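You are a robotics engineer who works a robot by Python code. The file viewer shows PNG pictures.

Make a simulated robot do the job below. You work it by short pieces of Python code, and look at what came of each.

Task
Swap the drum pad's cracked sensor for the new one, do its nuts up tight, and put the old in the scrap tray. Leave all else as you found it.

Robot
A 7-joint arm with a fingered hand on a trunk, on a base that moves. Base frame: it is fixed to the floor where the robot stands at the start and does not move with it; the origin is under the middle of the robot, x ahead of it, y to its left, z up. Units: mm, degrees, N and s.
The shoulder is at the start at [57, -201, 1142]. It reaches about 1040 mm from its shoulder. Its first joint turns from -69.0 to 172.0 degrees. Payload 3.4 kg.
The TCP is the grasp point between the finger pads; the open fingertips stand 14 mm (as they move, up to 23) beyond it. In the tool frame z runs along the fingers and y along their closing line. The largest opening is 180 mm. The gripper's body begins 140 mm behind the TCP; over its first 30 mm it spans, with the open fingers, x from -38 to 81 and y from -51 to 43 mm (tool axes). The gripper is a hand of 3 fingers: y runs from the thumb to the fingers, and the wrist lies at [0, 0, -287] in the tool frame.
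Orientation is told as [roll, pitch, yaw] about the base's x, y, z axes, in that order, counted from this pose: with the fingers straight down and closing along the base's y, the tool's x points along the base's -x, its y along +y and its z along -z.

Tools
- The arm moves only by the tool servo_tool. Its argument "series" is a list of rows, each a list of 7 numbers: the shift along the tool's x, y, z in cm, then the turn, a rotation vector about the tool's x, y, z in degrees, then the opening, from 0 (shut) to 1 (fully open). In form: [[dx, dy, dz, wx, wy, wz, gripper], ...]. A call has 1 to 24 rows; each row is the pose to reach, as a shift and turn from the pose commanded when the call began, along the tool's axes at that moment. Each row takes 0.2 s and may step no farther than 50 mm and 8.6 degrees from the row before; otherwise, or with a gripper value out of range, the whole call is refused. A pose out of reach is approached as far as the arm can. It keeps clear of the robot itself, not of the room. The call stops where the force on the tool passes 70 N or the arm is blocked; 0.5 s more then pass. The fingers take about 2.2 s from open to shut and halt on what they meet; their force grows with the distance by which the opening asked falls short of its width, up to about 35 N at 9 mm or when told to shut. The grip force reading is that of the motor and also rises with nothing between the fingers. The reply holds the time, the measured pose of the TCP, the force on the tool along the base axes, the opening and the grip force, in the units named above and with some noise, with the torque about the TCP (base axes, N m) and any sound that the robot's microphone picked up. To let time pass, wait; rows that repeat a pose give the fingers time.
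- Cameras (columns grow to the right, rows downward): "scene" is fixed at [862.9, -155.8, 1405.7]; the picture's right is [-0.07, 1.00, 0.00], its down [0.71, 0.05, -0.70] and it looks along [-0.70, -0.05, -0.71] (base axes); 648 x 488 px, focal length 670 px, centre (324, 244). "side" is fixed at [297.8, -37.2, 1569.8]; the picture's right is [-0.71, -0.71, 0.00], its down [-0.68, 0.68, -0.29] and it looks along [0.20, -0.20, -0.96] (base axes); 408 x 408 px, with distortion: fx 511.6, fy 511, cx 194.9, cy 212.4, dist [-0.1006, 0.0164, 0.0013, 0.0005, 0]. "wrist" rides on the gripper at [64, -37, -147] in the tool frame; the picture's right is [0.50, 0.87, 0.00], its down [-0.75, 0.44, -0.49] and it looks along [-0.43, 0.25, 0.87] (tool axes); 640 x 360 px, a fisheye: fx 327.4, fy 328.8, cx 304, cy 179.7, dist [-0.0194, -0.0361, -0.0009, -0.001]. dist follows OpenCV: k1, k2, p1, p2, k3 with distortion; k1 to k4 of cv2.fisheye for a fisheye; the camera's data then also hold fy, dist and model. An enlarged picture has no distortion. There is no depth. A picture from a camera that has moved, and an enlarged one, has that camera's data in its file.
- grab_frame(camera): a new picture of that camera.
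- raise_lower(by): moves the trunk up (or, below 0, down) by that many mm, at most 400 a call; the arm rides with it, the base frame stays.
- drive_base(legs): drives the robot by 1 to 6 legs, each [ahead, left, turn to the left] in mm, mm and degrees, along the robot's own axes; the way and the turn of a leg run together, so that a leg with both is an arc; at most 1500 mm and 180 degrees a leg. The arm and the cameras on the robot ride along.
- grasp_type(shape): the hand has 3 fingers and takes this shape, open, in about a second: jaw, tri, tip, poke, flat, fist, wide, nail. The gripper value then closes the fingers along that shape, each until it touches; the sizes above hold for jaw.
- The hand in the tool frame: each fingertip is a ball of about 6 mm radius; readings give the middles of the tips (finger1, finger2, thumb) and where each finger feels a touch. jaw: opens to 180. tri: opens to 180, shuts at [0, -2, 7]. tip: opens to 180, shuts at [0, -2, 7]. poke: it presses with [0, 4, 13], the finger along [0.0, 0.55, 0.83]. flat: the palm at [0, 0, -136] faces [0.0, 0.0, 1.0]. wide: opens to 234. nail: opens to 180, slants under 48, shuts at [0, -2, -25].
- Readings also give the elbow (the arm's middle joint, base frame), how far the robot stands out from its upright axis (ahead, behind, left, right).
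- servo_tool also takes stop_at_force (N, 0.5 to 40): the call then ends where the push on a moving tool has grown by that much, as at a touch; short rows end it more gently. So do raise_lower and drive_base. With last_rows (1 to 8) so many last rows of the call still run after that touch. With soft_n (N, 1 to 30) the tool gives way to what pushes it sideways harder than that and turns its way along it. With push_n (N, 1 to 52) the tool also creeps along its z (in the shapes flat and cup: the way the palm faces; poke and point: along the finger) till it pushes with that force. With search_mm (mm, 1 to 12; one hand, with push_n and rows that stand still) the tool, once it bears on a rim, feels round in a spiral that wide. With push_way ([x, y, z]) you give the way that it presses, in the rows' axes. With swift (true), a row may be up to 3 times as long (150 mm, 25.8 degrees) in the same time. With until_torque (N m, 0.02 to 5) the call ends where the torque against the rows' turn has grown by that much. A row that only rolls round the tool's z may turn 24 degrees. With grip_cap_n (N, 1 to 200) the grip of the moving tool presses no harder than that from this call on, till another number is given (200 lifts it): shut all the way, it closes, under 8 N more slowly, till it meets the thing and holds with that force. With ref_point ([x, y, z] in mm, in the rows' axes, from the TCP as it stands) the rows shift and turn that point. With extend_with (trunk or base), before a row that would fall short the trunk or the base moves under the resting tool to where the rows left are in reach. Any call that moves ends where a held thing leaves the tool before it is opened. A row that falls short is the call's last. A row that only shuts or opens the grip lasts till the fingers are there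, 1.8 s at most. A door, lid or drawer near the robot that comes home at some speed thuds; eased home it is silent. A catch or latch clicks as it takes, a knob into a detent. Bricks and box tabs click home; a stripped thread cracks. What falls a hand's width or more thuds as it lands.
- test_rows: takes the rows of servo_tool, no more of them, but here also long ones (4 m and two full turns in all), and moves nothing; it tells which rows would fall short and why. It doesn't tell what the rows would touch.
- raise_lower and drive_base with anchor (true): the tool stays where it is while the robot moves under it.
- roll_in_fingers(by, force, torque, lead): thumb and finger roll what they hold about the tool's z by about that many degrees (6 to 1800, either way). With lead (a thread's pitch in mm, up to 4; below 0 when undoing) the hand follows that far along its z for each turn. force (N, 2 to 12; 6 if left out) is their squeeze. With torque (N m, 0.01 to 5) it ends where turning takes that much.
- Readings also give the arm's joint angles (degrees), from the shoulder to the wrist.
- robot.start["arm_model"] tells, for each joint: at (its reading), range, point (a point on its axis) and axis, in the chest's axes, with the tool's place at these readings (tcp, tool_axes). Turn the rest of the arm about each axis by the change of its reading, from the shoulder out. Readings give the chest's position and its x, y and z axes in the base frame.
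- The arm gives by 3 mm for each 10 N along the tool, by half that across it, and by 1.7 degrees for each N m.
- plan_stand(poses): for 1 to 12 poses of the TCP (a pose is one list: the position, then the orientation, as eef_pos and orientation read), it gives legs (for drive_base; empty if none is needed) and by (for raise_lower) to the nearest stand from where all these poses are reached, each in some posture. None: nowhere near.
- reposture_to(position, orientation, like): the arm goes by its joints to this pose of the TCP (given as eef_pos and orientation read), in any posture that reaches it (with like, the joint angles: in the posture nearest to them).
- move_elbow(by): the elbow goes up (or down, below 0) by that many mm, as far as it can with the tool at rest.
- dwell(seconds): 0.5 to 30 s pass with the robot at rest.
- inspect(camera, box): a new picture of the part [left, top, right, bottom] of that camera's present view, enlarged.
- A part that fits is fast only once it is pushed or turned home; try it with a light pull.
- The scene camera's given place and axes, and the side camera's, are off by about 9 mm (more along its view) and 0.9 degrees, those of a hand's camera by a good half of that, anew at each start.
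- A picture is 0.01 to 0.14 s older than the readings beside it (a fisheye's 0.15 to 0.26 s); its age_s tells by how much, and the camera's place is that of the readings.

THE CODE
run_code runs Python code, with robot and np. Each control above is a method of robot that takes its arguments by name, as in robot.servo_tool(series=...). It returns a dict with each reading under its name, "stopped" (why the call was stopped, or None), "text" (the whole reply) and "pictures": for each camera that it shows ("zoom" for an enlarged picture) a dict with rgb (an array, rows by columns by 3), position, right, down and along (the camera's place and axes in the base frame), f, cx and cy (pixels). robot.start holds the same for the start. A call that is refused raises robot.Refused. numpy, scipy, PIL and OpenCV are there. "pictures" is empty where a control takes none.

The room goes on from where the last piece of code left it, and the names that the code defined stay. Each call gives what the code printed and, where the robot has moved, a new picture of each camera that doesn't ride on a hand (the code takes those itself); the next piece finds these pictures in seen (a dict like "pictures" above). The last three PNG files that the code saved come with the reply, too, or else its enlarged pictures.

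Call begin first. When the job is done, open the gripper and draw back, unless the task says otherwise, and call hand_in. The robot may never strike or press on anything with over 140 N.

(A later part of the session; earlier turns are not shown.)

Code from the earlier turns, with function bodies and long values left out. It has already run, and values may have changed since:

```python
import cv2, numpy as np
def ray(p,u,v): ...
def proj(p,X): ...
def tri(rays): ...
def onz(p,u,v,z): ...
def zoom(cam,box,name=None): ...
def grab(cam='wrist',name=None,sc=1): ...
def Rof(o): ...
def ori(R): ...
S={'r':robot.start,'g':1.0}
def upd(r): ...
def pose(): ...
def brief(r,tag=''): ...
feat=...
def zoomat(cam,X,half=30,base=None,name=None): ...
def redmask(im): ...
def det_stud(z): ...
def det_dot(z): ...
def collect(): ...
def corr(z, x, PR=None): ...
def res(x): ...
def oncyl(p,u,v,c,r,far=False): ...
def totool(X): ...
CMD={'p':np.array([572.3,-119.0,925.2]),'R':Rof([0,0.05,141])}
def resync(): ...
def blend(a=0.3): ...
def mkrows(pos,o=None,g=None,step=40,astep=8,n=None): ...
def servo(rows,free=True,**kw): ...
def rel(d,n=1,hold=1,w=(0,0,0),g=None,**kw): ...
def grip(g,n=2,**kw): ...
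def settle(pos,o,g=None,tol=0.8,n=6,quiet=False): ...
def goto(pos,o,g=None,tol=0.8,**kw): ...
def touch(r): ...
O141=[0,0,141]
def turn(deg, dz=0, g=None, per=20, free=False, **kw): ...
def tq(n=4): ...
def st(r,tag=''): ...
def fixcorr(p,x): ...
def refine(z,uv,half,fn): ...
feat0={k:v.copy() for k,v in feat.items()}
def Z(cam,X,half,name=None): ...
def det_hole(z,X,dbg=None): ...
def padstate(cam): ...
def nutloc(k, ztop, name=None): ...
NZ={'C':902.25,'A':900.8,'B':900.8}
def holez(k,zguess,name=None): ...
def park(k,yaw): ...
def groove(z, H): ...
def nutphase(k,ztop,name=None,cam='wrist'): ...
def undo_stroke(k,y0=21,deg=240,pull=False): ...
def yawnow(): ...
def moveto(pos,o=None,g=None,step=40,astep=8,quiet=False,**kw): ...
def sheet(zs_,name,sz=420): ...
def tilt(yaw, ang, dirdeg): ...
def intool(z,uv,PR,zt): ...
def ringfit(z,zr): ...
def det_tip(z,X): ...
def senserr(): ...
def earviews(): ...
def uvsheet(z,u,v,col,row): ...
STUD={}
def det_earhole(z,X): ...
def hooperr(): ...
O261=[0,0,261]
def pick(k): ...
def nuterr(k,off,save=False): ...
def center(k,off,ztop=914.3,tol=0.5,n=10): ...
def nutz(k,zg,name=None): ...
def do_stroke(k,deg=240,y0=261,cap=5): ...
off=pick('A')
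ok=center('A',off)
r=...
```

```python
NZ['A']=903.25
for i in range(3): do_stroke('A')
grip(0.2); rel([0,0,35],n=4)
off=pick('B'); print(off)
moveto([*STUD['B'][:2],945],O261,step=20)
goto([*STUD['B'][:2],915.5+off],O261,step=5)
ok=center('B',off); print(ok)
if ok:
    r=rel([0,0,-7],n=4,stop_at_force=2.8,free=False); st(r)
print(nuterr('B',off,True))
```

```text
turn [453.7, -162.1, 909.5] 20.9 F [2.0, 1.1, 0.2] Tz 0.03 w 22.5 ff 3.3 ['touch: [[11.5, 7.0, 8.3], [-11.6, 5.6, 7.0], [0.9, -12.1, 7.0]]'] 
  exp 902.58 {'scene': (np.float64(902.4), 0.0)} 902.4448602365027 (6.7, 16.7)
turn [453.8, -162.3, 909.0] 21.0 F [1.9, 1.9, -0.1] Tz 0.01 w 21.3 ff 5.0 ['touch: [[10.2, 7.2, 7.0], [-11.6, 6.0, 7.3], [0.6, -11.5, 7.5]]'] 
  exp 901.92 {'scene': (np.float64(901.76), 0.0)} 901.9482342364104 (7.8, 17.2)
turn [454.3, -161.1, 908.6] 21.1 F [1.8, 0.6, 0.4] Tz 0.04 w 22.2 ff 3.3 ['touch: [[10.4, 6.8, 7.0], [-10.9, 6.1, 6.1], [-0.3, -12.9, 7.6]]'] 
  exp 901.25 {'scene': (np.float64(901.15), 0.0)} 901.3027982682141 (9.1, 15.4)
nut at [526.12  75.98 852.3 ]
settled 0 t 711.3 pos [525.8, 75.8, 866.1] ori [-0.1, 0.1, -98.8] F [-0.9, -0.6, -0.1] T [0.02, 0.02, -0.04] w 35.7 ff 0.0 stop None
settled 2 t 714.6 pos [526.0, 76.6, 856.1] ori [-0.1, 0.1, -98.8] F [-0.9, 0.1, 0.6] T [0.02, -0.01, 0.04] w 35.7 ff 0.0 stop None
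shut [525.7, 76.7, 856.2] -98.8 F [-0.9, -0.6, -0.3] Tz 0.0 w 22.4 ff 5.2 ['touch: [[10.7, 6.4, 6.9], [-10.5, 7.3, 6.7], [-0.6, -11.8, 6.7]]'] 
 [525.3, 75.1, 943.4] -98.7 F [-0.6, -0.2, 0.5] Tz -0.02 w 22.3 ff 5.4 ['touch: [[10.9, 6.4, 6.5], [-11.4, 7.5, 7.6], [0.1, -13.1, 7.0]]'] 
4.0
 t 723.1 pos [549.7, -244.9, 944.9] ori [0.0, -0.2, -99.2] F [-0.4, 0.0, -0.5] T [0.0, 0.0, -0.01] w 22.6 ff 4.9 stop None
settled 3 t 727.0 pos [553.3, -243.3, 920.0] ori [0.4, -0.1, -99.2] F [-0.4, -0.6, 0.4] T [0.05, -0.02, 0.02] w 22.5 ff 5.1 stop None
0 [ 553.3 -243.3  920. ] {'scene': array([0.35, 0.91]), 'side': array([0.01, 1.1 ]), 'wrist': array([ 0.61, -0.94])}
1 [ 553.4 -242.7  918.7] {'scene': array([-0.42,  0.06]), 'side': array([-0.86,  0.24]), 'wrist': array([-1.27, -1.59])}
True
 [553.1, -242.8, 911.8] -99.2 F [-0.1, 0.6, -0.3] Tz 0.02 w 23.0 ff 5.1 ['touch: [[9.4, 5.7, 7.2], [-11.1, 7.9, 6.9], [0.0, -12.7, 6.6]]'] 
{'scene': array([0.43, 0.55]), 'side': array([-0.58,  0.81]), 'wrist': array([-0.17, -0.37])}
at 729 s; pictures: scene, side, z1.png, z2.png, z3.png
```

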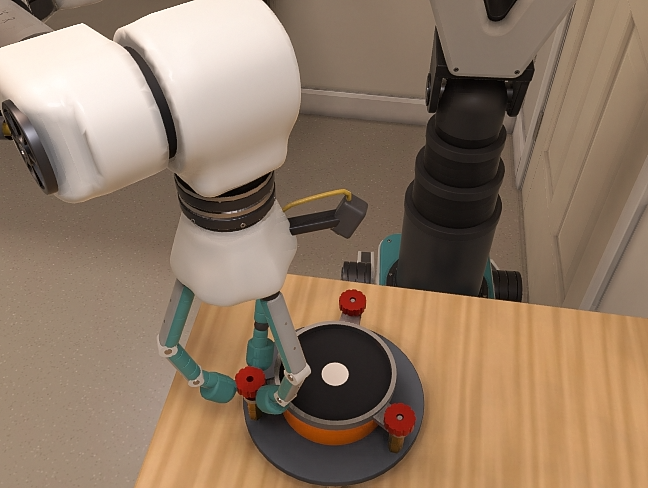

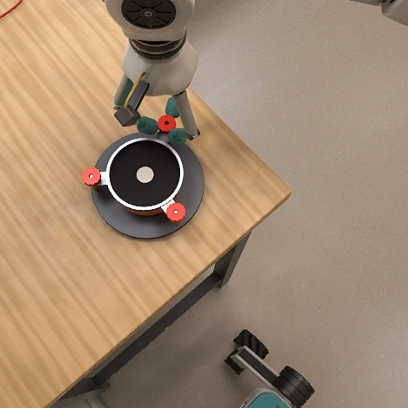

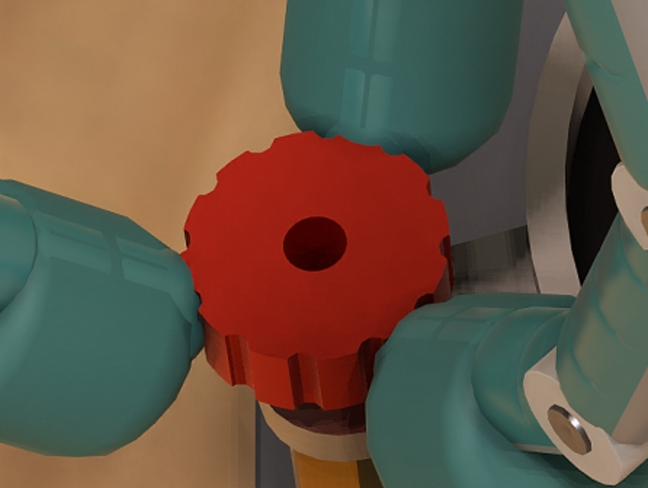

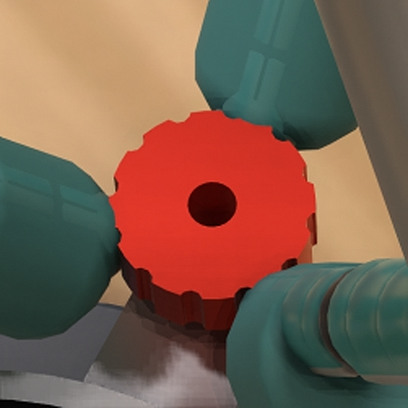

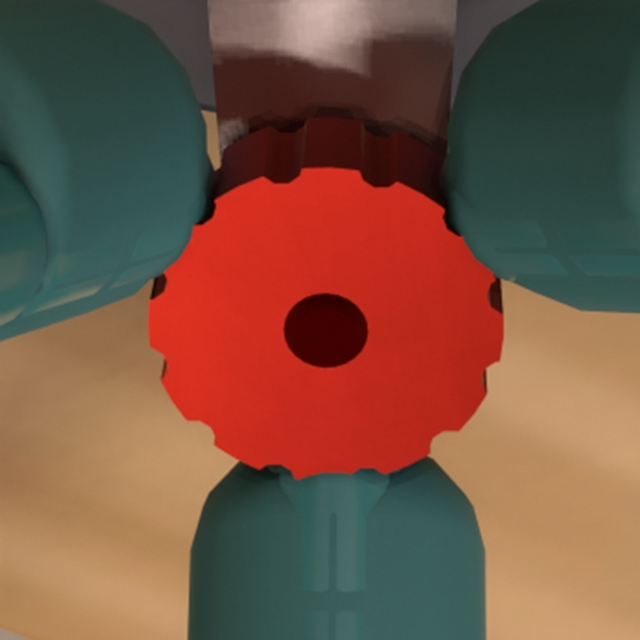

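```python
r=rel([0,0.3,-7],n=9,stop_at_force=2.8,free=False); st(r)
print(nutz('B',904,'z1.png'),nutloc('B',904))
for i in range(4):
    r=turn(-60,dz=-60/360-0.05); st(r,'turn')
print(nutz('B',903.5,'z2.png'),nutloc('B',903.5))
z=Z('wrist',feat['B'],45,'z3.png')
print(padstate('scene'),padstate('side'))
```

```text
[552.6, -242.3, 906.6] -99.2 F [-0.2, 0.6, 2.3] Tz -0.03 w 22.8 ff 5.0 ['touch: [[11.3, 4.8, 7.6], [-11.1, 6.0, 7.3], [0.0, -13.2, 7.7]]'] stopped in row 9: the force on the tool changed by as much as was asked; the commanded pose now lies on the row's line, as far along as the tool got
{'scene': (np.float64(904.04), 0.2)} (array([ 552.26, -243.22,  904.  ]), array([ 552.37, -243.69,  900.1 ]), np.float64(903.1303007098383))
turn [554.1, -242.7, 907.2] -159.1 F [-0.2, -0.2, 0.4] Tz 0.02 w 22.9 ff 5.1 ['touch: [[10.7, 4.8, 6.7], [-11.0, 6.2, 7.0], [0.2, -12.9, 7.1]]'] 
turn [553.8, -242.7, 907.0] 141.0 F [-0.7, -2.1, 0.6] Tz -0.04 w 23.1 ff 5.6 ['touch: [[11.1, 6.1, 6.8], [-10.7, 6.7, 7.5], [-0.2, -11.9, 7.0]]'] 
turn [553.5, -243.7, 905.9] 80.5 F [0.2, -2.4, 1.4] Tz -0.01 w 23.1 ff 5.3 ['touch: [[11.6, 5.5, 7.0], [-11.0, 5.7, 7.0], [0.7, -12.7, 7.4]]'] 
turn [553.6, -243.2, 905.9] 21.0 F [-1.4, -3.8, 1.4] Tz -0.02 w 22.8 ff 5.2 ['touch: [[11.2, 6.8, 7.2], [-9.9, 6.5, 6.8], [0.6, -13.4, 6.5]]'] 
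{'scene': (np.float64(903.35), 0.2)} (array([ 551.87, -242.61,  903.5 ]), array([ 552.11, -242.38,  900.1 ]), np.float64(902.8834510728974))
{'A': array([ 454.01, -161.37,  900.  ]), 'B': array([ 552.61, -243.36,  900.09]), 'C': array([ 574.61, -116.56,  900.38]), 'O': array([ 527.03, -172.92,  884.6 ])} {'A': array([ 453.81, -161.43,  900.  ]), 'B': array([ 553.38, -243.45,  900.09]), 'C': array([ 574.51, -116.48,  900.38]), 'O': array([ 527.42, -172.97,  884.6 ])}
at 736 s; pictures: scene, side, z1.png, z2.png, z3.png
```

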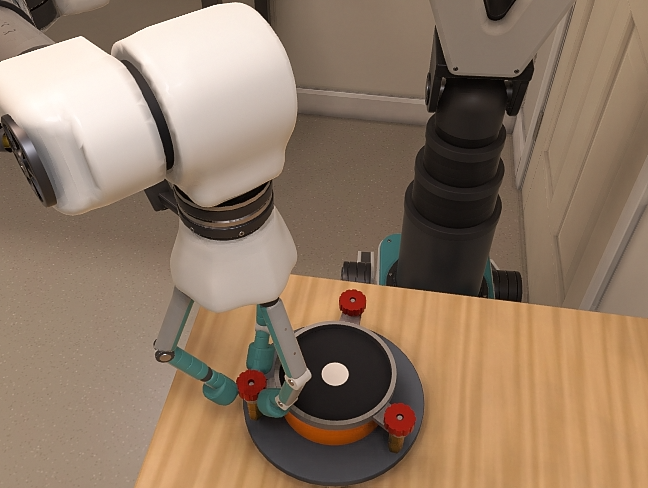

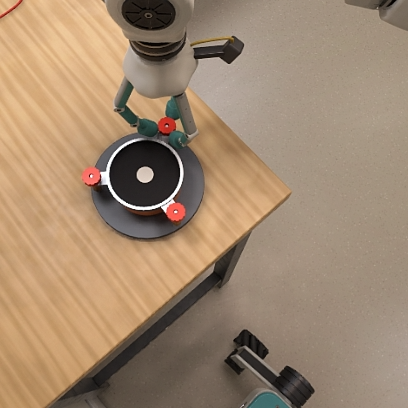

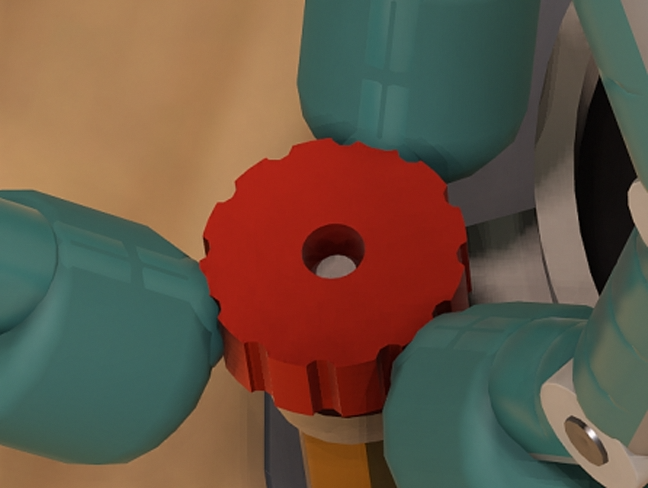

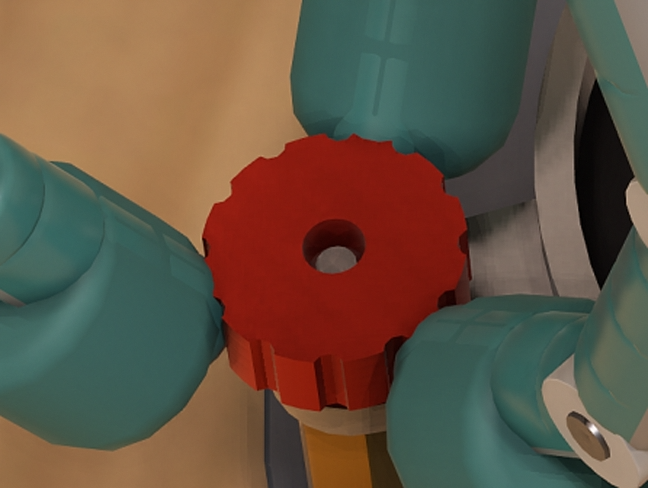

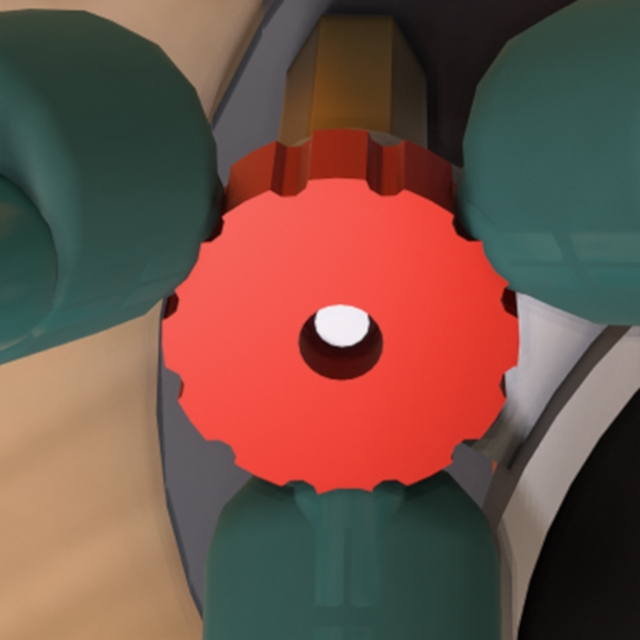

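```python
NZ['B']=903.25
for i in range(3): do_stroke('B')
def padang():
    s=padstate('scene'); s2=padstate('side')
    return {k:(v-STUD[k])[:2] for k,v in s.items() if k in STUD},{k:(v-STUD[k])[:2] for k,v in s2.items() if k in STUD}
def tight_stroke(k,cap=10,steps=6,d=6,lim=0.12,yc=141,zt=904.5):
    P=STUD[k]; grip(0.19)
    y0=yc+steps*d/2
    if abs(yawnow()-yc)>25:
        moveto([P[0],P[1],911],quiet=True); turn(y0-yawnow(),free=True)
    settle([P[0],P[1],pose()[0][2]],[0,0,yawnow()],tol=3,quiet=True)
    goto([P[0],P[1],zt],[0,0,y0],step=2,tol=1.0)
    grip(0,grip_cap_n=cap); T0,F=tq(3); print('  start T',round(T0[2],3),F,nutphase(k,901),S['r']['finger_force'])
    for i in range(steps):
        r=turn(-d); T,F=tq(3); snd=[l for l in r['text'].split('\n') if 'sound' in l.lower() or 'heard' in l.lower()]
        print('  yaw',S['r']['orientation'][2],'T',round(T[2],3),F,nutphase(k,901),round(nutloc(k,901)[2] or 0,2),snd)
        if T[2]>lim: return True
    return False
for j in range(5):
    if tight_stroke('B'): break
print(padang())
z=Z('scene',feat['B'],35,'z1.png');z=Z('wrist',feat['B'],55,'z2.png')
```

```text
turn [553.6, -243.2, 908.4] 21.1 F [-2.0, 2.3, -0.2] Tz 0.01 w 22.2 ff 5.3 ['touch: [[10.5, 6.4, 8.0], [-11.0, 7.1, 7.0], [0.6, -12.4, 7.3]]'] 
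  exp 902.58 {'scene': (np.float64(902.73), 0.2)} 902.5262931413774 (9.0, 12.7)
turn [552.2, -243.4, 908.6] 21.3 F [-0.2, 0.6, -0.6] Tz 0.01 w 21.9 ff 4.7 ['touch: [[11.4, 8.6, 6.5], [-10.8, 6.3, 7.1], [0.4, -11.8, 6.3]]'] 
  exp 901.92 {'scene': (np.float64(902.09), 0.2)} 901.9932025966075 (9.8, 14.0)
turn [554.4, -243.0, 909.0] 21.1 F [-0.9, 0.4, -0.2] Tz 0.04 w 19.9 ff 2.7 ['touch: [[10.8, 6.9, 6.6], [-11.0, 5.9, 8.5], [-0.6, -12.4, 6.4]]'] 
  exp 901.25 {'scene': (np.float64(901.42), 0.2)} 901.3155953048326 (11.4, 14.8)
settled 0 t 772.7 pos [554.0, -243.5, 905.4] ori [0.0, -0.3, 158.8] F [-0.7, -0.5, -0.2] T [-0.02, -0.05, -0.01] w 33.1 ff 0.0 stop None
  start T -0.033 [ 0.68  0.56 -0.15] (13.0, 16.5) 6.9
  yaw 153.4 T 0.03 [-0.55  0.57 -0.13] (9.5, 15.9) 901.26 []
  yaw 147.3 T 0.043 [-0.43  0.13 -0.13] (4.0, 18.3) 901.24 []
  yaw 141.2 T 0.007 [-0.25  0.3   0.05] (27.7, 15.0) 901.21 []
  yaw 135.0 T 0.04 [-0.77 -0.06  0.06] (22.1, 14.0) 901.2 []
  yaw 129.2 T 0.057 [-0.2   0.39 -0.2 ] (16.2, 15.1) 901.18 []
  yaw 123.2 T 0.033 [-0.89  0.24  0.12] (10.2, 14.5) 901.2 []
settled 1 t 792.9 pos [552.5, -244.1, 905.5] ori [0.0, -0.1, 159.0] F [-0.8, 0.9, 0.3] T [0.0, 0.01, 0.01] w 33.3 ff 0.0 stop None
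  start T -0.047 [ 0.53 -1.59 -0.06] (10.7, 18.8) 9.8
  yaw 153.4 T 0.033 [-0.65 -0.19  0.33] (10.6, 17.4) 901.17 []
  yaw 147.3 T 0.02 [-0.07 -2.08  0.17] (3.2, 16.1) 901.16 []
  yaw 141.2 T 0.037 [-0.23 -1.07 -0.03] (28.0, 18.2) 901.13 []
  yaw 135.1 T 0.02 [-0.4  -2.3   0.13] (21.5, 14.0) 901.12 []
  yaw 129.0 T 0.027 [-0.11 -3.07  0.03] (15.5, 15.2) 901.11 []
  yaw 122.9 T 0.01 [-0.98 -1.44  0.06] (9.4, 15.7) 901.12 []
settled 0 t 812.4 pos [552.6, -243.4, 904.5] ori [0.1, -0.2, 159.2] F [-0.4, 0.4, 0.1] T [0.01, -0.02, 0.01] w 33.6 ff 0.1 stop None
  start T 0.013 [ 1.24 -0.14  0.21] (9.7, 20.5) 7.4
  yaw 153.2 T 0.037 [-0.73  0.62  0.19] (8.8, 18.9) 901.08 []
  yaw 147.2 T 0.04 [-0.01  0.6   0.08] (2.3, 17.5) 901.06 []
  yaw 141.2 T 0.033 [-0.23  0.29  0.06] (27.1, 19.7) 901.05 []
  yaw 135.2 T 0.03 [-0.32  0.29 -1.81] (20.8, 18.2) 901.04 []
  yaw 129.2 T 0.02 [-0.1  -1.24 -0.09] (15.0, 15.4) 901.05 []
  yaw 123.1 T 0.017 [-0.9  -1.74 -0.14] (9.9, 16.0) 901.04 []
settled 0 t 832.2 pos [553.8, -243.5, 905.3] ori [-0.2, 0.0, 159.1] F [-0.5, 0.3, 0.6] T [0.02, -0.02, -0.01] w 33.1 ff 0.2 stop None
  start T -0.027 [1.08 1.18 0.05] (10.4, 17.7) 9.9
  yaw 153.2 T 0.003 [ 0.44  0.83 -0.03] (8.3, 18.4) 901.02 []
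  yaw 147.0 T 0.05 [ 0.04  0.36 -0.06] (3.5, 17.4) 901.0 []
  yaw 140.9 T 0.043 [-0.26  0.01  0.08] (27.5, 18.3) 900.96 []
  yaw 135.4 T 0.023 [-0.28  0.19 -0.11] (21.6, 17.3) 900.96 []
  yaw 129.2 T 0.03 [-0.48  0.2  -0.04] (16.7, 17.0) 900.97 []
  yaw 123.1 T 0.03 [-0.51  0.52 -0.03] (10.6, 18.2) 900.94 []
settled 3 t 854.6 pos [553.6, -242.5, 904.9] ori [-0.1, -0.2, 158.8] F [-0.1, 0.4, 0.1] T [0.0, 0.0, 0.03] w 33.1 ff 0.1 stop None
  start T -0.023 [ 0.29 -0.55  0.04] (11.3, 19.5) 9.9
  yaw 153.4 T 0.017 [0.33 0.72 0.08] (10.8, 20.4) 900.91 []
  yaw 147.3 T 0.063 [-2.27  0.81 -0.16] (3.9, 15.5) 900.92 []
  yaw 141.2 T 0.05 [-1.84  0.72 -0.63] (28.2, 19.4) 900.89 []
  yaw 135.1 T 0.04 [-1.46  0.13 -0.03] (22.7, 17.8) 900.9 []
  yaw 129.1 T 0.03 [-0.77  0.37  0.17] (16.9, 17.0) 900.9 []
  yaw 123.1 T 0.037 [-1.58  0.71 -0.05] (12.4, 14.0) 900.91 []
({'A': array([0.08, 0.06]), 'B': array([-0.11,  0.14]), 'C': array([-0.17, -0.05])}, {'A': array([-0.12, -0.  ]), 'B': array([0.07, 0.07]), 'C': array([-0.29,  0.04])})
at 871 s; pictures: scene, side, z1.png, z2.png
```

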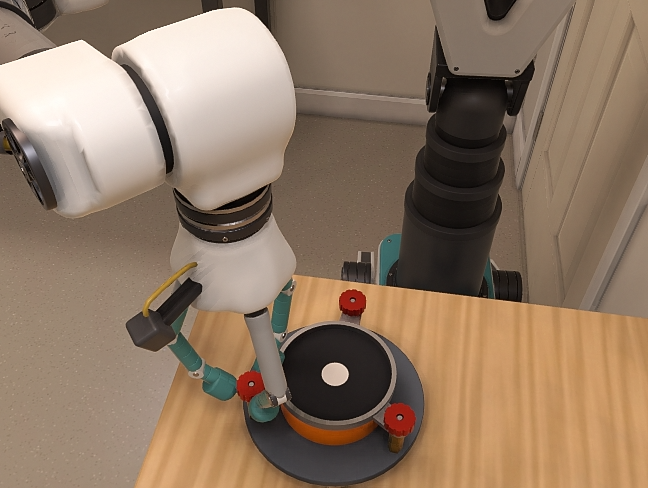

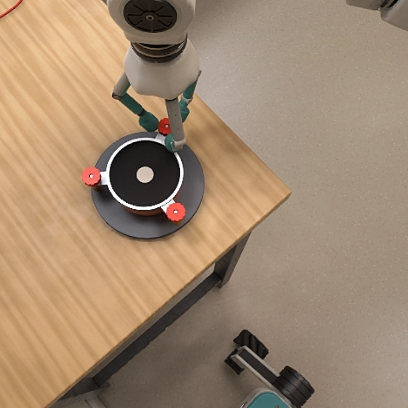

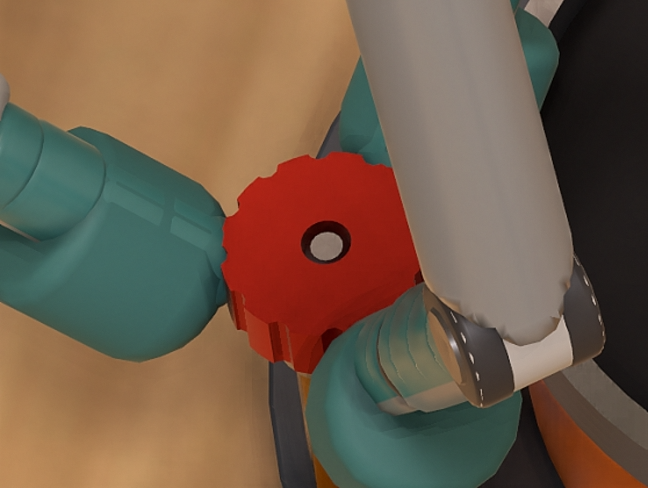

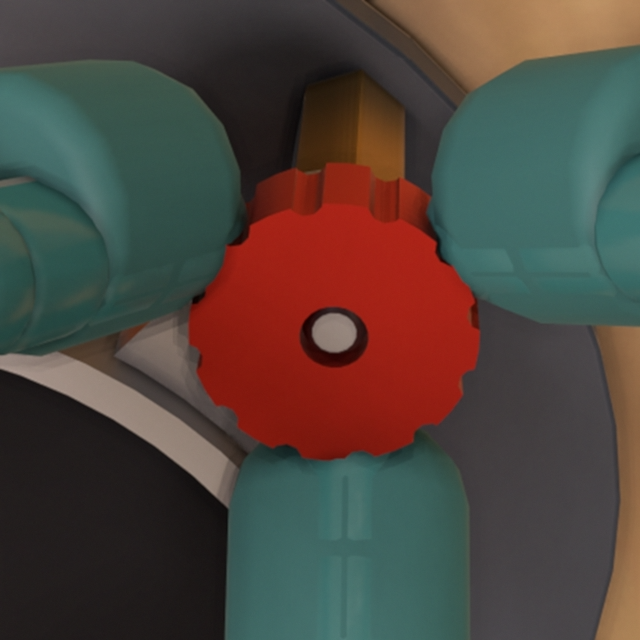

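```python
for j in range(4):
    if tight_stroke('B'): break
print(padang())
z=Z('scene',feat['B'],35,'z1.png');z=Z('wrist',feat['B'],55,'z2.png')
```

```text
settled 1 t 874.8 pos [552.4, -243.0, 904.1] ori [-0.2, 0.0, 159.0] F [0.3, 0.2, -0.4] T [0.0, 0.03, 0.02] w 33.1 ff 0.0 stop None
  start T -0.053 [ 0.73  1.58 -0.01] (12.6, 19.0) 9.7
  yaw 153.2 T 0.01 [-0.26  2.92  0.11] (11.9, 18.1) 900.85 []
  yaw 147.3 T 0.08 [0.59 2.82 0.01] (6.0, 14.3) 900.86 []
  yaw 141.2 T 0.05 [ 0.39  1.12 -0.18] (0.1, 15.2) 900.85 []
  yaw 135.2 T 0.093 [ 0.09  0.83 -0.14] (24.7, 15.2) 900.85 []
  yaw 129.5 T 0.093 [-0.15  0.85 -0.04] (19.9, 13.3) 900.85 []
  yaw 123.6 T 0.097 [0.03 0.37 0.3 ] (14.6, 13.0) 900.86 []
settled 0 t 894.1 pos [552.7, -243.6, 905.2] ori [0.2, 0.2, 159.1] F [0.7, 0.0, -0.7] T [0.01, 0.01, 0.03] w 34.1 ff 0.0 stop None
  start T -0.043 [0.2  0.52 0.05] (15.7, 14.6) 9.8
  yaw 153.5 T 0.04 [-0.7   0.56  0.08] (15.6, 18.8) 900.82 []
  yaw 147.5 T 0.103 [-0.52  0.3   0.13] (12.5, 17.0) 900.82 []
  yaw 141.3 T 0.127 [-0.47  0.09  0.2 ] (6.5, 14.8) 900.82 []
({'A': array([0.08, 0.06]), 'B': array([-0.12,  0.13]), 'C': array([-0.16, -0.06])}, {'A': array([-0.12, -0.  ]), 'B': array([0.07, 0.07]), 'C': array([-0.28,  0.02])})
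at 904 s; pictures: scene, side, z1.png, z2.png
```

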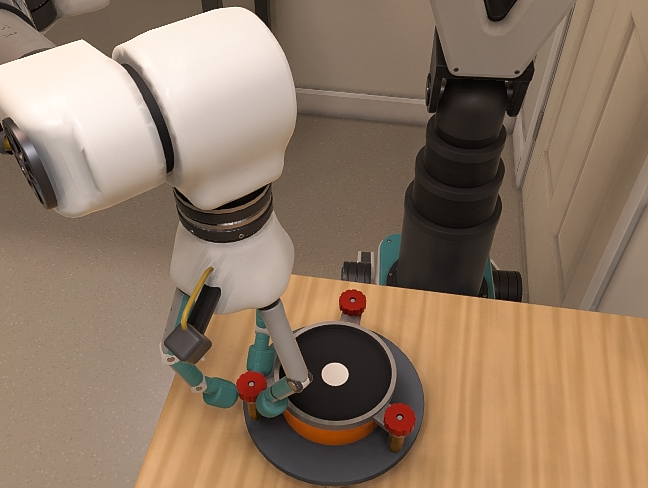

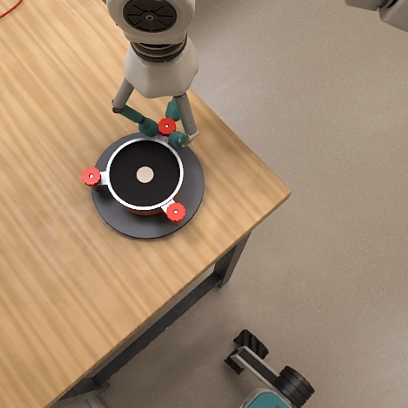

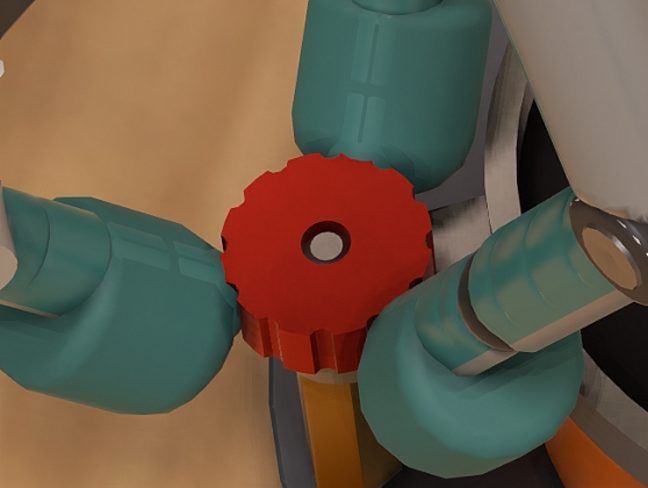

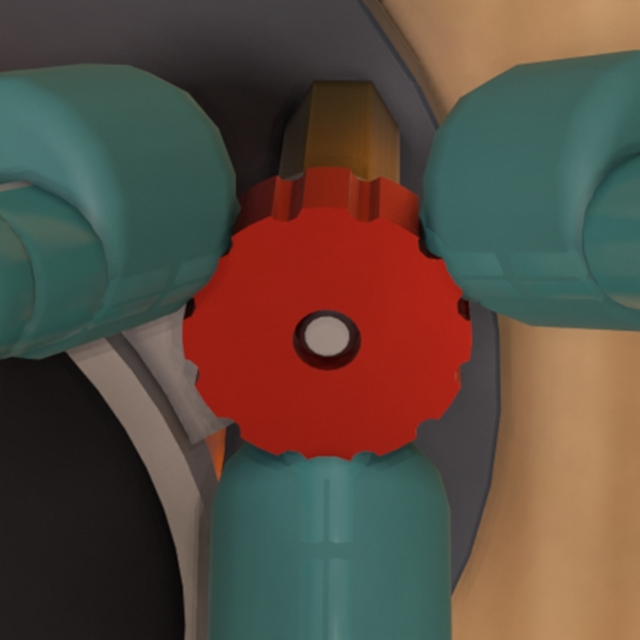

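```python
for j in range(3):
    done=tight_stroke('B',cap=15,lim=0.22); print(padang())
    if done: break
z=Z('scene',feat['B'],35,'z1.png');z=Z('wrist',feat['B'],55,'z2.png')
```

```text
settled 0 t 906.3 pos [553.4, -243.6, 904.6] ori [0.0, 0.4, 159.2] F [-0.1, 0.0, 0.3] T [0.0, 0.0, 0.02] w 33.5 ff 0.1 stop None
  start T -0.0 [ 1.67 -0.26 -0.23] (7.0, 18.7) 10.7
  yaw 153.0 T 0.06 [ 1.14 -2.17 -0.02] (6.2, 17.0) 900.83 []
  yaw 147.2 T 0.133 [ 0.41 -2.68 -0.06] (3.6, 16.4) 900.81 []
  yaw 140.9 T -0.053 [3.2  2.33 2.02] None 0 []
  yaw 134.9 T 0.017 [ 3.86 -0.01  1.08] None 0 []
  yaw 128.9 T -0.003 [ 4.43 -0.95  0.58] None 0 []
  yaw 122.8 T 0.03 [ 4.9  -1.63  0.37] None 0 []
({'A': array([-4.82,  6.32]), 'B': array([-12.54,  -1.93]), 'C': array([-1.62, -4.46])}, {'A': array([-5.03,  6.3 ]), 'C': array([-1.72, -4.38])})
settled 5 t 933.0 pos [549.1, -245.7, 902.3] ori [0.2, -0.2, 158.9] F [-3.4, -2.1, 0.0] T [-0.02, 0.01, -0.01] w 34.0 ff 0.0 stop None
  start T 0.02 [ 2.94  1.65 -0.27] (0.9, 16.7) 14.5
  yaw 153.1 T 0.127 [3.23 0.25 0.2 ] (25.7, 17.9) 900.85 []
  yaw 147.4 T 0.163 [ 3.51 -1.92 -0.04] (19.4, 18.3) 900.84 []
  yaw 141.4 T 0.15 [ 3.07 -1.9   0.21] None 0 []
  yaw 135.6 T 0.197 [ 3.34 -2.6  -0.06] None 0 []
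  yaw 129.5 T 0.237 [ 1.13 -3.9   0.31] None 0 []
({'A': array([-4.22,  5.36]), 'B': array([-10.18,  -1.08]), 'C': array([-1.71, -3.  ])}, {'A': array([-4.41,  5.32]), 'B': array([-10.03,  -1.11]), 'C': array([-1.82, -2.94])})
at 947 s; pictures: scene, side, z1.png, z2.png
```

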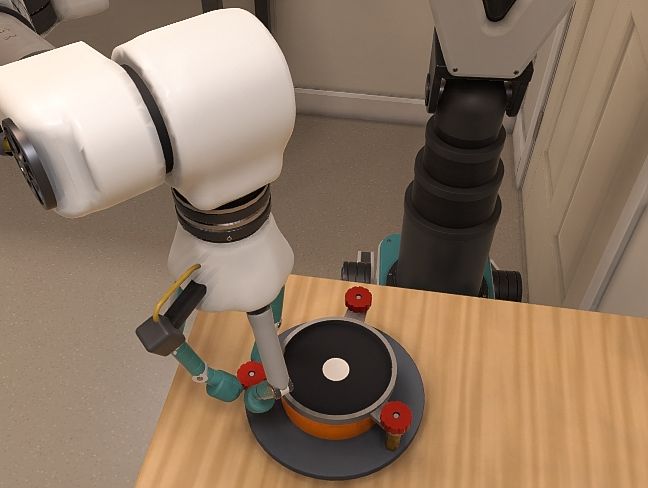

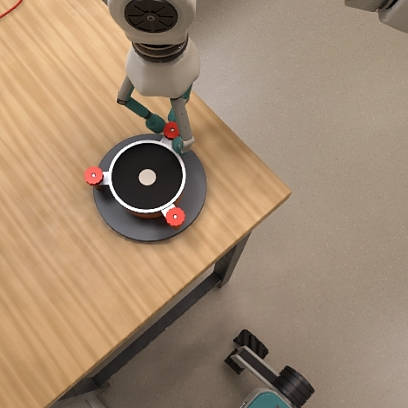

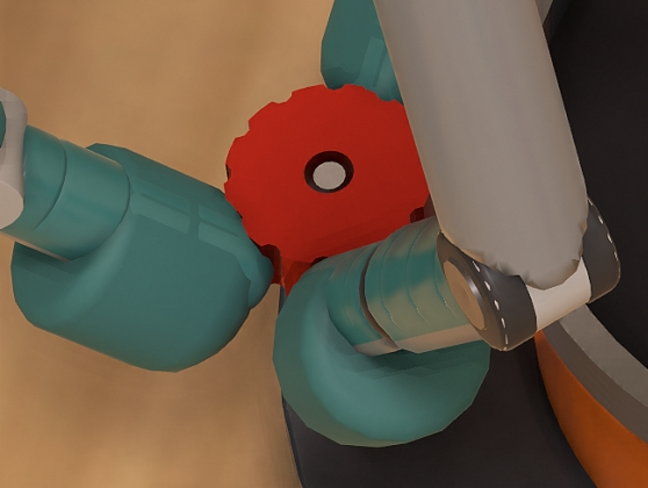

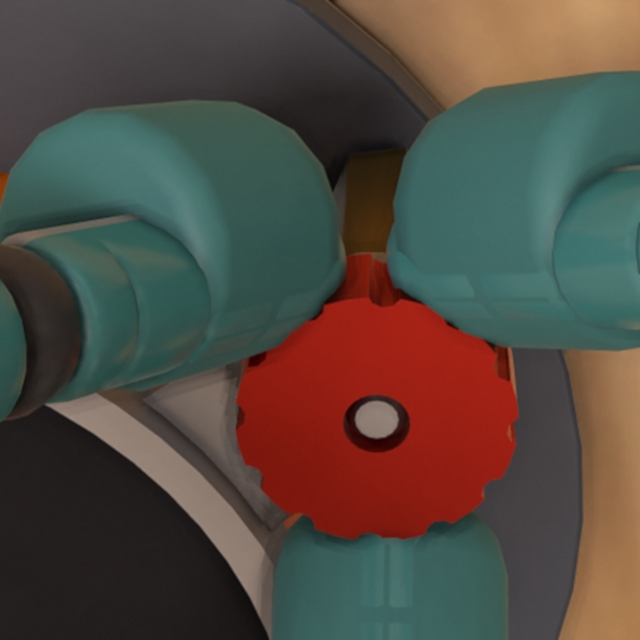

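```python
print(S['r']['text'])
st(grip(0.26)); r=rel([0,0,30],n=6,stop_at_force=6); st(r)
def relocate():
    for it in range(2):
        s1=padstate('scene'); s2=padstate('side')
        pts={}
        for k in 'ABC':
            c=[s[k][:2] for s in(s1,s2) if k in s]
            if c: pts[k]=np.mean(c,0)
        P0_=np.array([feat0[k][:2] for k in pts]); P1=np.array(list(pts.values()))
        a=P0_-P0_.mean(0); b=P1-P1.mean(0); th=np.arctan2(np.sum(a[:,0]*b[:,1]-a[:,1]*b[:,0]),np.sum(a*b))
        M=np.array([[np.cos(th),-np.sin(th)],[np.sin(th),np.cos(th)]])
        for k in feat: feat[k][:2]=M@(feat0[k][:2]-P0_.mean(0))+P1.mean(0)
    for k in 'ABC': STUD[k][:2]=feat[k][:2]
    return list(pts),round(float(np.degrees(th)),2),feat['O'][:2]-feat0['O'][:2],np.abs(a@M.T-b).max().round(2)
feat['B'][:2]+=[-10,-1]; feat['A'][:2]+=[-4.3,5.3]; feat['C'][:2]+=[-1.7,-3]
moveto([*feat['B'][:2],940],O141)
print(relocate(),feat)
for k in 'ABC': print(k,nutloc(k,901),nutphase(k,901),nutphase(k,901,cam='scene'))
z=Z('scene',feat['O'],110,'z1.png');z=Z('wrist',feat['B'],45,'z2.png')
```

```text
time: 947.5
eef_pos: [549.8, -245.8, 902.5]
orientation: [0.4, 0.1, 129.5]
ft_force: [1.3, -3.5, 0.2]
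mean force: [1.39, -3.62, 0.19]
ft_torque: [-0.07, 0.01, 0.21]
gripper_width: 16.6
finger_force: 14.6
shape: tip
fingertips: [[9.2, 4.6, 6.8], [-20.1, 14.6, 7.2], [0.0, -8.9, 5.5]]
touch: [[4.9, 4.9, 7.0], [-18.3, 12.0, 7.5], [-1.2, -6.0, 5.4]]
joint angles: [92.5, 54.0, -75.5, 95.9, -92.2, 101.4, 1.9]
elbow: [309.9, -494.4, 1130.9]
trunk travel left (down, up): [-249.0, 293.0]
robot x, y, heading: [-3.0, -0.5, -0.1]
stands out: [648.0, 255.0, 236.0, 580.0]
chest position: [42.3, -7.2, 1143.1]
chest axes: [[0.9917, 0.0008, -0.1285], [0.0, 1.0, 0.006], [0.1285, -0.006, 0.9917]]
 [549.8, -245.8, 902.8] 129.5 F [-0.3, 1.4, 0.0] Tz -0.01 w 48.1 ff 0.0 [] 
 [550.2, -243.4, 932.5] 129.4 F [-0.5, -0.8, 0.0] Tz 0.02 w 48.1 ff 0.0 [] 
 t 953.4 pos [541.5, -244.2, 937.3] ori [0.1, 0.1, 141.3] F [-0.5, 0.3, -0.3] T [-0.03, -0.01, 0.01] w 48.1 ff 0.0 stop None
(['A', 'B', 'C'], -4.45, array([-4.66,  2.7 ]), np.float64(0.1)) {'A': array([ 449.72, -156.09,  900.  ]), 'B': array([ 543.04, -244.47,  900.09]), 'C': array([ 573.01, -119.49,  900.38]), 'O': array([ 522.01, -173.35,  884.6 ])}
A (array([ 450.88, -156.24,  901.  ]), array([ 451.01, -156.33,  900.1 ]), np.float64(901.1419886605466)) (5.7, 19.8) (5.6, 19.3)
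B (array([ 544.37, -244.68,  901.  ]), array([ 544.31, -244.67,  900.1 ]), np.float64(900.8560136218595)) (5.8, 22.3) (6.1, 16.3)
C (array([ 573.9 , -119.87,  901.  ]), array([ 573.96, -120.12,  900.1 ]), np.float64(901.2990425461692)) (7.2, 22.2) (7.3, 19.7)
at 953 s; pictures: scene, side, z1.png, z2.png
```

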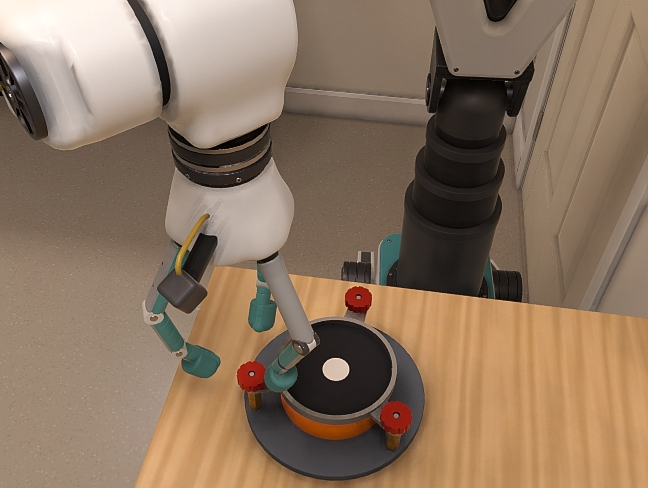

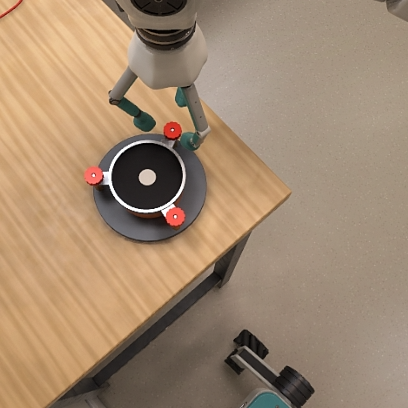

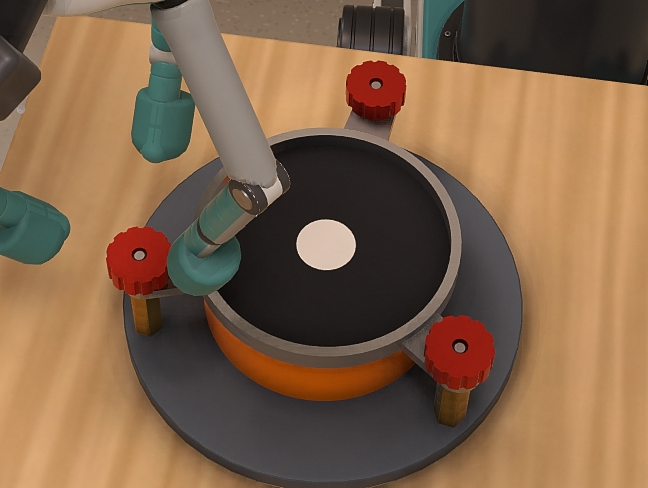

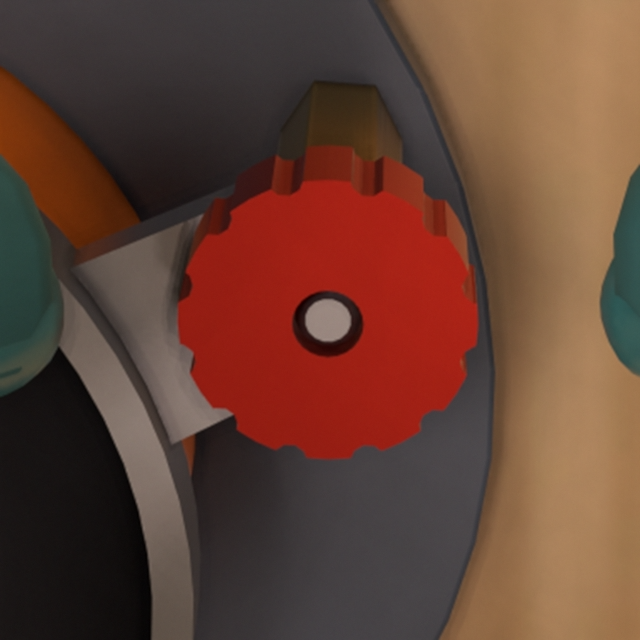

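```python
PADANG=-4.45
def snd(r): return [l for l in r['text'].split('\n') if any(w in l.lower() for w in('sound','heard','crack','click','thud'))]
def enter(k,yaw):
    P=STUD[k]; grip(0.2)
    moveto([*CMD['p'][:2],935],quiet=True,step=10)
    moveto([P[0],P[1],935],[0,0,yaw],quiet=True,step=25)
    goto([P[0],P[1],910],[0,0,yaw],step=5,tol=1.0)
def tstroke(k,g=0.10,steps=6,d=6,lim=0.25,zt=903.8,nT=3):
    P=STUD[k]; yc=141+PADANG; y0=yc+steps*d/2; grip(0.19)
    if abs(yawnow()-yc)>25:
        moveto([P[0],P[1],911],quiet=True); turn(y0-yawnow(),free=True)
    goto([P[0],P[1],zt],[0,0,y0],step=2,tol=0.9)
    grip(g,grip_cap_n=22); T0,F=tq(2); print('  start T',round(T0[2],3),F,nutphase(k,901),'ff',S['r']['finger_force'],S['r']['fingertips'])
    for i in range(steps):
        r=turn(-d); s_=snd(r); T,F=tq(nT)
        H,Sx,zt_=nutloc(k,901); offv=None if H is None else (H-pose()[0])[:2]
        print('  yaw',S['r']['orientation'][2],'T',round(T[2],3),F,nutphase(k,901),round(zt_ or 0,2),'off',offv,'ff',S['r']['finger_force'],s_)
        if offv is None or np.linalg.norm(offv)>3 or np.linalg.norm(H[:2]-P[:2])>3 or s_: grip(0.2); return 'drift'
        if T[2]>lim: return 'tight'
    return None
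enter('C',261); NZ['C']=901.3
do_stroke('C',deg=120)
res=tstroke('C'); print(res, relocate())
z=Z('scene',feat['C'],35,'z1.png');z=Z('wrist',feat['C'],55,'z2.png')
```

```text
settled 2 t 961.8 pos [573.3, -118.9, 910.5] ori [0.2, 0.3, -98.8] F [1.1, 0.5, -0.2] T [-0.05, 0.03, 0.02] w 35.0 ff 0.0 stop None
turn [572.5, -118.6, 908.5] 141.0 F [0.1, 0.3, 0.5] Tz 0.05 w 19.7 ff 4.8 ['touch: [[11.6, 6.4, 6.4], [-10.9, 6.2, 7.6], [0.1, -11.7, 6.8]]'] 
  exp 900.97 {'scene': (np.float64(901.16), 0.0)} 900.947157265326 (9.3, 15.8)
settled 1 t 971.7 pos [572.8, -119.0, 903.5] ori [0.0, -0.3, 154.4] F [-0.4, 1.0, 1.0] T [-0.01, 0.04, -0.05] w 33.1 ff 0.1 stop None
  start T -0.015 [ 0.13  0.26 -0.05] (11.9, 13.8) ff 9.0 [[12.4, 6.5, 6.2], [-13.2, 6.4, 5.9], [-0.1, -13.8, 6.3]]
  yaw 148.8 T 0.05 [-0.6   0.47  0.29] (10.9, 14.6) 900.95 off [ 0.71 -1.93] ff 8.9 []
  yaw 142.7 T 0.047 [-0.9  -0.05 -0.01] (4.1, 15.1) 900.92 off [0.82 0.24] ff 9.2 []
  yaw 136.5 T 0.04 [-1.46 -1.38 -0.71] (28.9, 16.9) 900.94 off [-0.61 -1.27] ff 6.6 []
  yaw 130.7 T 0.073 [-1.31 -1.97 -1.2 ] (25.4, 14.4) 900.94 off [-0.58 -0.86] ff 8.9 []
  yaw 124.6 T 0.067 [-1.06 -1.17 -0.29] (20.2, 15.1) 900.92 off [-2.18 -1.42] ff 3.1 []
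  yaw 118.6 T 0.08 [-2.51 -0.71 -0.92] (16.3, 13.7) 900.94 off [-2.65 -1.16] ff 8.5 []
None (['A', 'B', 'C'], -4.45, array([-4.68,  2.7 ]), np.float64(0.16))
at 989 s; pictures: scene, side, z1.png, z2.png
```

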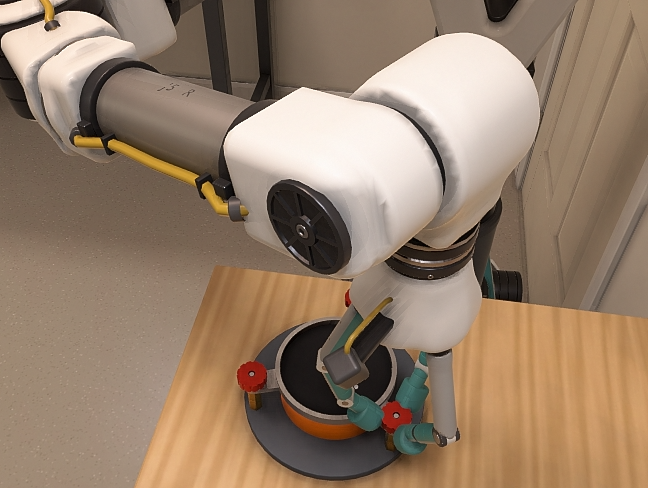

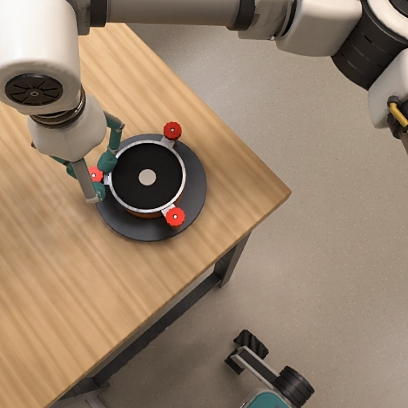

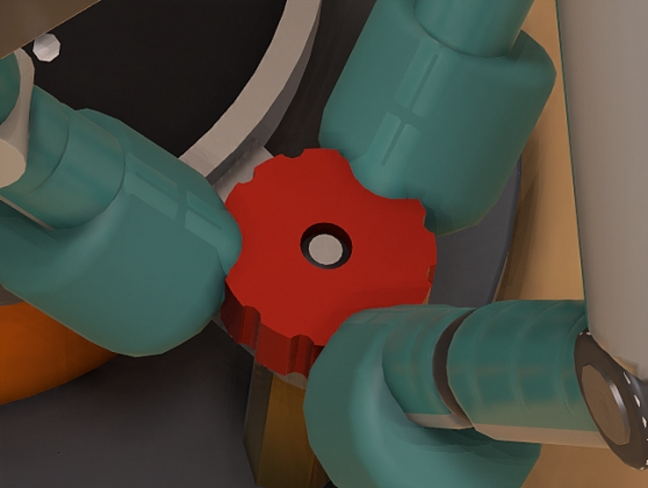

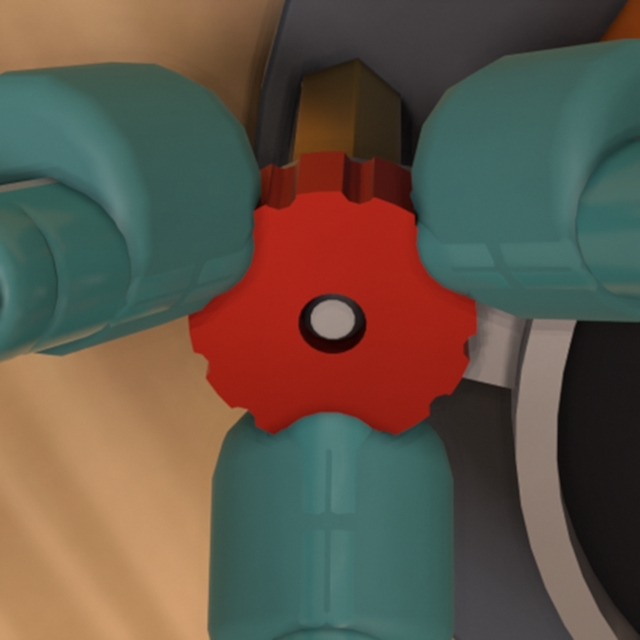

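```python
def tstroke(k,g=0.10,steps=6,d=6,lim=0.25,zt=903.8,nT=3,cap=22):
    P=STUD[k]; yc=141+PADANG; y0=yc+steps*d/2; grip(0.19)
    if abs(yawnow()-yc)>25:
        moveto([P[0],P[1],911],quiet=True); turn(y0-yawnow(),free=True)
    goto([P[0],P[1],zt],[0,0,y0],step=2,tol=0.9)
    grip(g,grip_cap_n=cap); T0,F=tq(2); print('  start T',round(T0[2],3),F,nutphase(k,901),'ff',S['r']['finger_force'],S['r']['fingertips'])
    for i in range(steps):
        r=turn(-d); s_=snd(r); T,F=tq(nT)
        H,Sx,zt_=nutloc(k,901); offv=None if H is None else (H-pose()[0])[:2]
        print('  yaw',S['r']['orientation'][2],'T',round(T[2],3),F,nutphase(k,901),round(zt_ or 0,2),'off',offv,'ff',S['r']['finger_force'],s_)
        if offv is None or np.linalg.norm(offv)>4 or np.linalg.norm(H[:2]-P[:2])>3.5 or s_: grip(0.2); return 'drift'
        if T[2]>lim: return 'tight'
    return None
for j in range(3):
    res=tstroke('C'); print(res, relocate())
    if res: break
z=Z('scene',feat['C'],35,'z1.png');z=Z('wrist',feat['C'],55,'z2.png')
```

```text
settled 2 t 993.5 pos [573.3, -118.7, 903.8] ori [0.3, 0.2, 154.4] F [-0.7, 0.0, 0.1] T [-0.01, -0.03, -0.02] w 33.9 ff 0.1 stop None
  start T -0.015 [-0.49  1.34 -0.04] (18.3, 15.2) ff 15.4 [[14.2, 7.9, 5.9], [-14.5, 7.9, 6.3], [0.3, -15.0, 6.6]]
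  yaw 148.6 T 0.087 [-0.39  1.02 -0.03] (15.1, 14.8) 900.92 off [-0.67 -3.35] ff 22.1 []
  yaw 142.8 T 0.097 [-0.28  0.26  0.2 ] (9.8, 16.5) 900.88 off [ 1.13 -2.28] ff 22.2 []
  yaw 136.9 T 0.09 [-0.41 -0.4  -0.12] (3.5, 14.5) 900.9 off [-1.   -1.31] ff 22.0 []
  yaw 130.9 T 0.117 [-0.75  0.21 -0.01] (27.9, 15.4) 900.9 off [-0.97 -0.41] ff 22.2 []
  yaw 124.7 T 0.143 [-0.45  0.06  0.09] (22.1, 16.8) 900.87 off [ 0.35 -0.73] ff 21.9 []
  yaw 118.7 T 0.16 [-0.52 -0.13  0.15] (16.8, 14.2) 900.88 off [-0.83 -0.96] ff 21.9 []
None (['A', 'B', 'C'], -4.45, array([-4.68,  2.7 ]), np.float64(0.15))
settled 3 t 1015.2 pos [572.9, -119.6, 903.7] ori [0.1, -0.1, 154.3] F [0.4, 0.3, 0.5] T [0.0, 0.0, -0.04] w 34.8 ff 0.2 stop None
  start T 0.01 [-0.28  0.54  0.12] (17.9, 13.4) ff 13.0 [[10.9, 6.0, 5.9], [-12.0, 5.9, 6.4], [0.4, -13.8, 5.8]]
  yaw 148.7 T 0.07 [-2.5   0.51  0.06] (16.7, 14.0) 900.87 off [ 0.03 -0.64] ff 11.0 []
  yaw 143.0 T 0.143 [-1.27  0.38  0.08] (12.1, 13.0) 900.86 off [ 0.19 -1.83] ff 13.0 []
  yaw 137.3 T 0.147 [-2.86  0.3  -1.42] (6.1, 12.0) 900.87 off [-0.92  0.83] ff 9.7 []
  yaw 130.8 T 0.177 [-3.14  0.38 -0.54] (0.3, 9.1) 900.87 off [-1.1   0.42] ff 12.0 []
  yaw 125.1 T 0.17 [-3.15  0.56 -0.28] (26.9, 10.1) 900.86 off [-0.16 -0.27] ff 12.3 []
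  yaw 119.1 T 0.193 [-3.17 -0.01 -0.03] (20.7, 8.6) 900.87 off [-1.91 -0.11] ff 10.0 []
None (['A', 'B', 'C'], -4.48, array([-4.66,  2.67]), np.float64(0.16))
settled 3 t 1038.0 pos [573.6, -119.3, 904.1] ori [0.0, 0.2, 154.7] F [0.0, 0.4, 1.3] T [-0.03, 0.02, 0.01] w 33.3 ff 0.0 stop None
  start T 0.005 [-0.52  0.42 -0.03] (23.0, 15.0) ff 5.6 [[13.4, 6.9, 5.7], [-13.2, 7.7, 6.5], [0.8, -13.9, 6.6]]
  yaw 148.9 T 0.083 [-0.74  0.58  0.17] (21.8, 11.7) 900.85 off [-0.6  -0.62] ff 11.4 []
  yaw 143.0 T 0.137 [ 2.19 -1.2   0.64] (22.4, 11.7) 900.84 off [ 1.17 -0.14] ff 10.6 []
  yaw 136.5 T -0.13 [-0.77  2.81  0.11] (24.6, 10.6) 900.86 off [ 0.2  -2.33] ff 5.6 []
  yaw 130.6 T -0.097 [-1.43  3.95  0.08] (24.4, 15.2) 900.86 off [-2.51 -2.82] ff 9.9 []
  yaw 124.7 T 0.057 [-1.53  1.85 -0.11] (22.1, 13.6) 900.86 off [-0.39 -1.95] ff 7.6 []
  yaw 119.1 T 0.14 [-1.03  0.41  0.84] (21.3, 13.9) 900.86 off [ 0.26 -1.  ] ff 8.7 []
None (['A', 'B', 'C'], -4.49, array([-4.66,  2.67]), np.float64(0.16))
at 1055 s; pictures: scene, side, z1.png, z2.png
```

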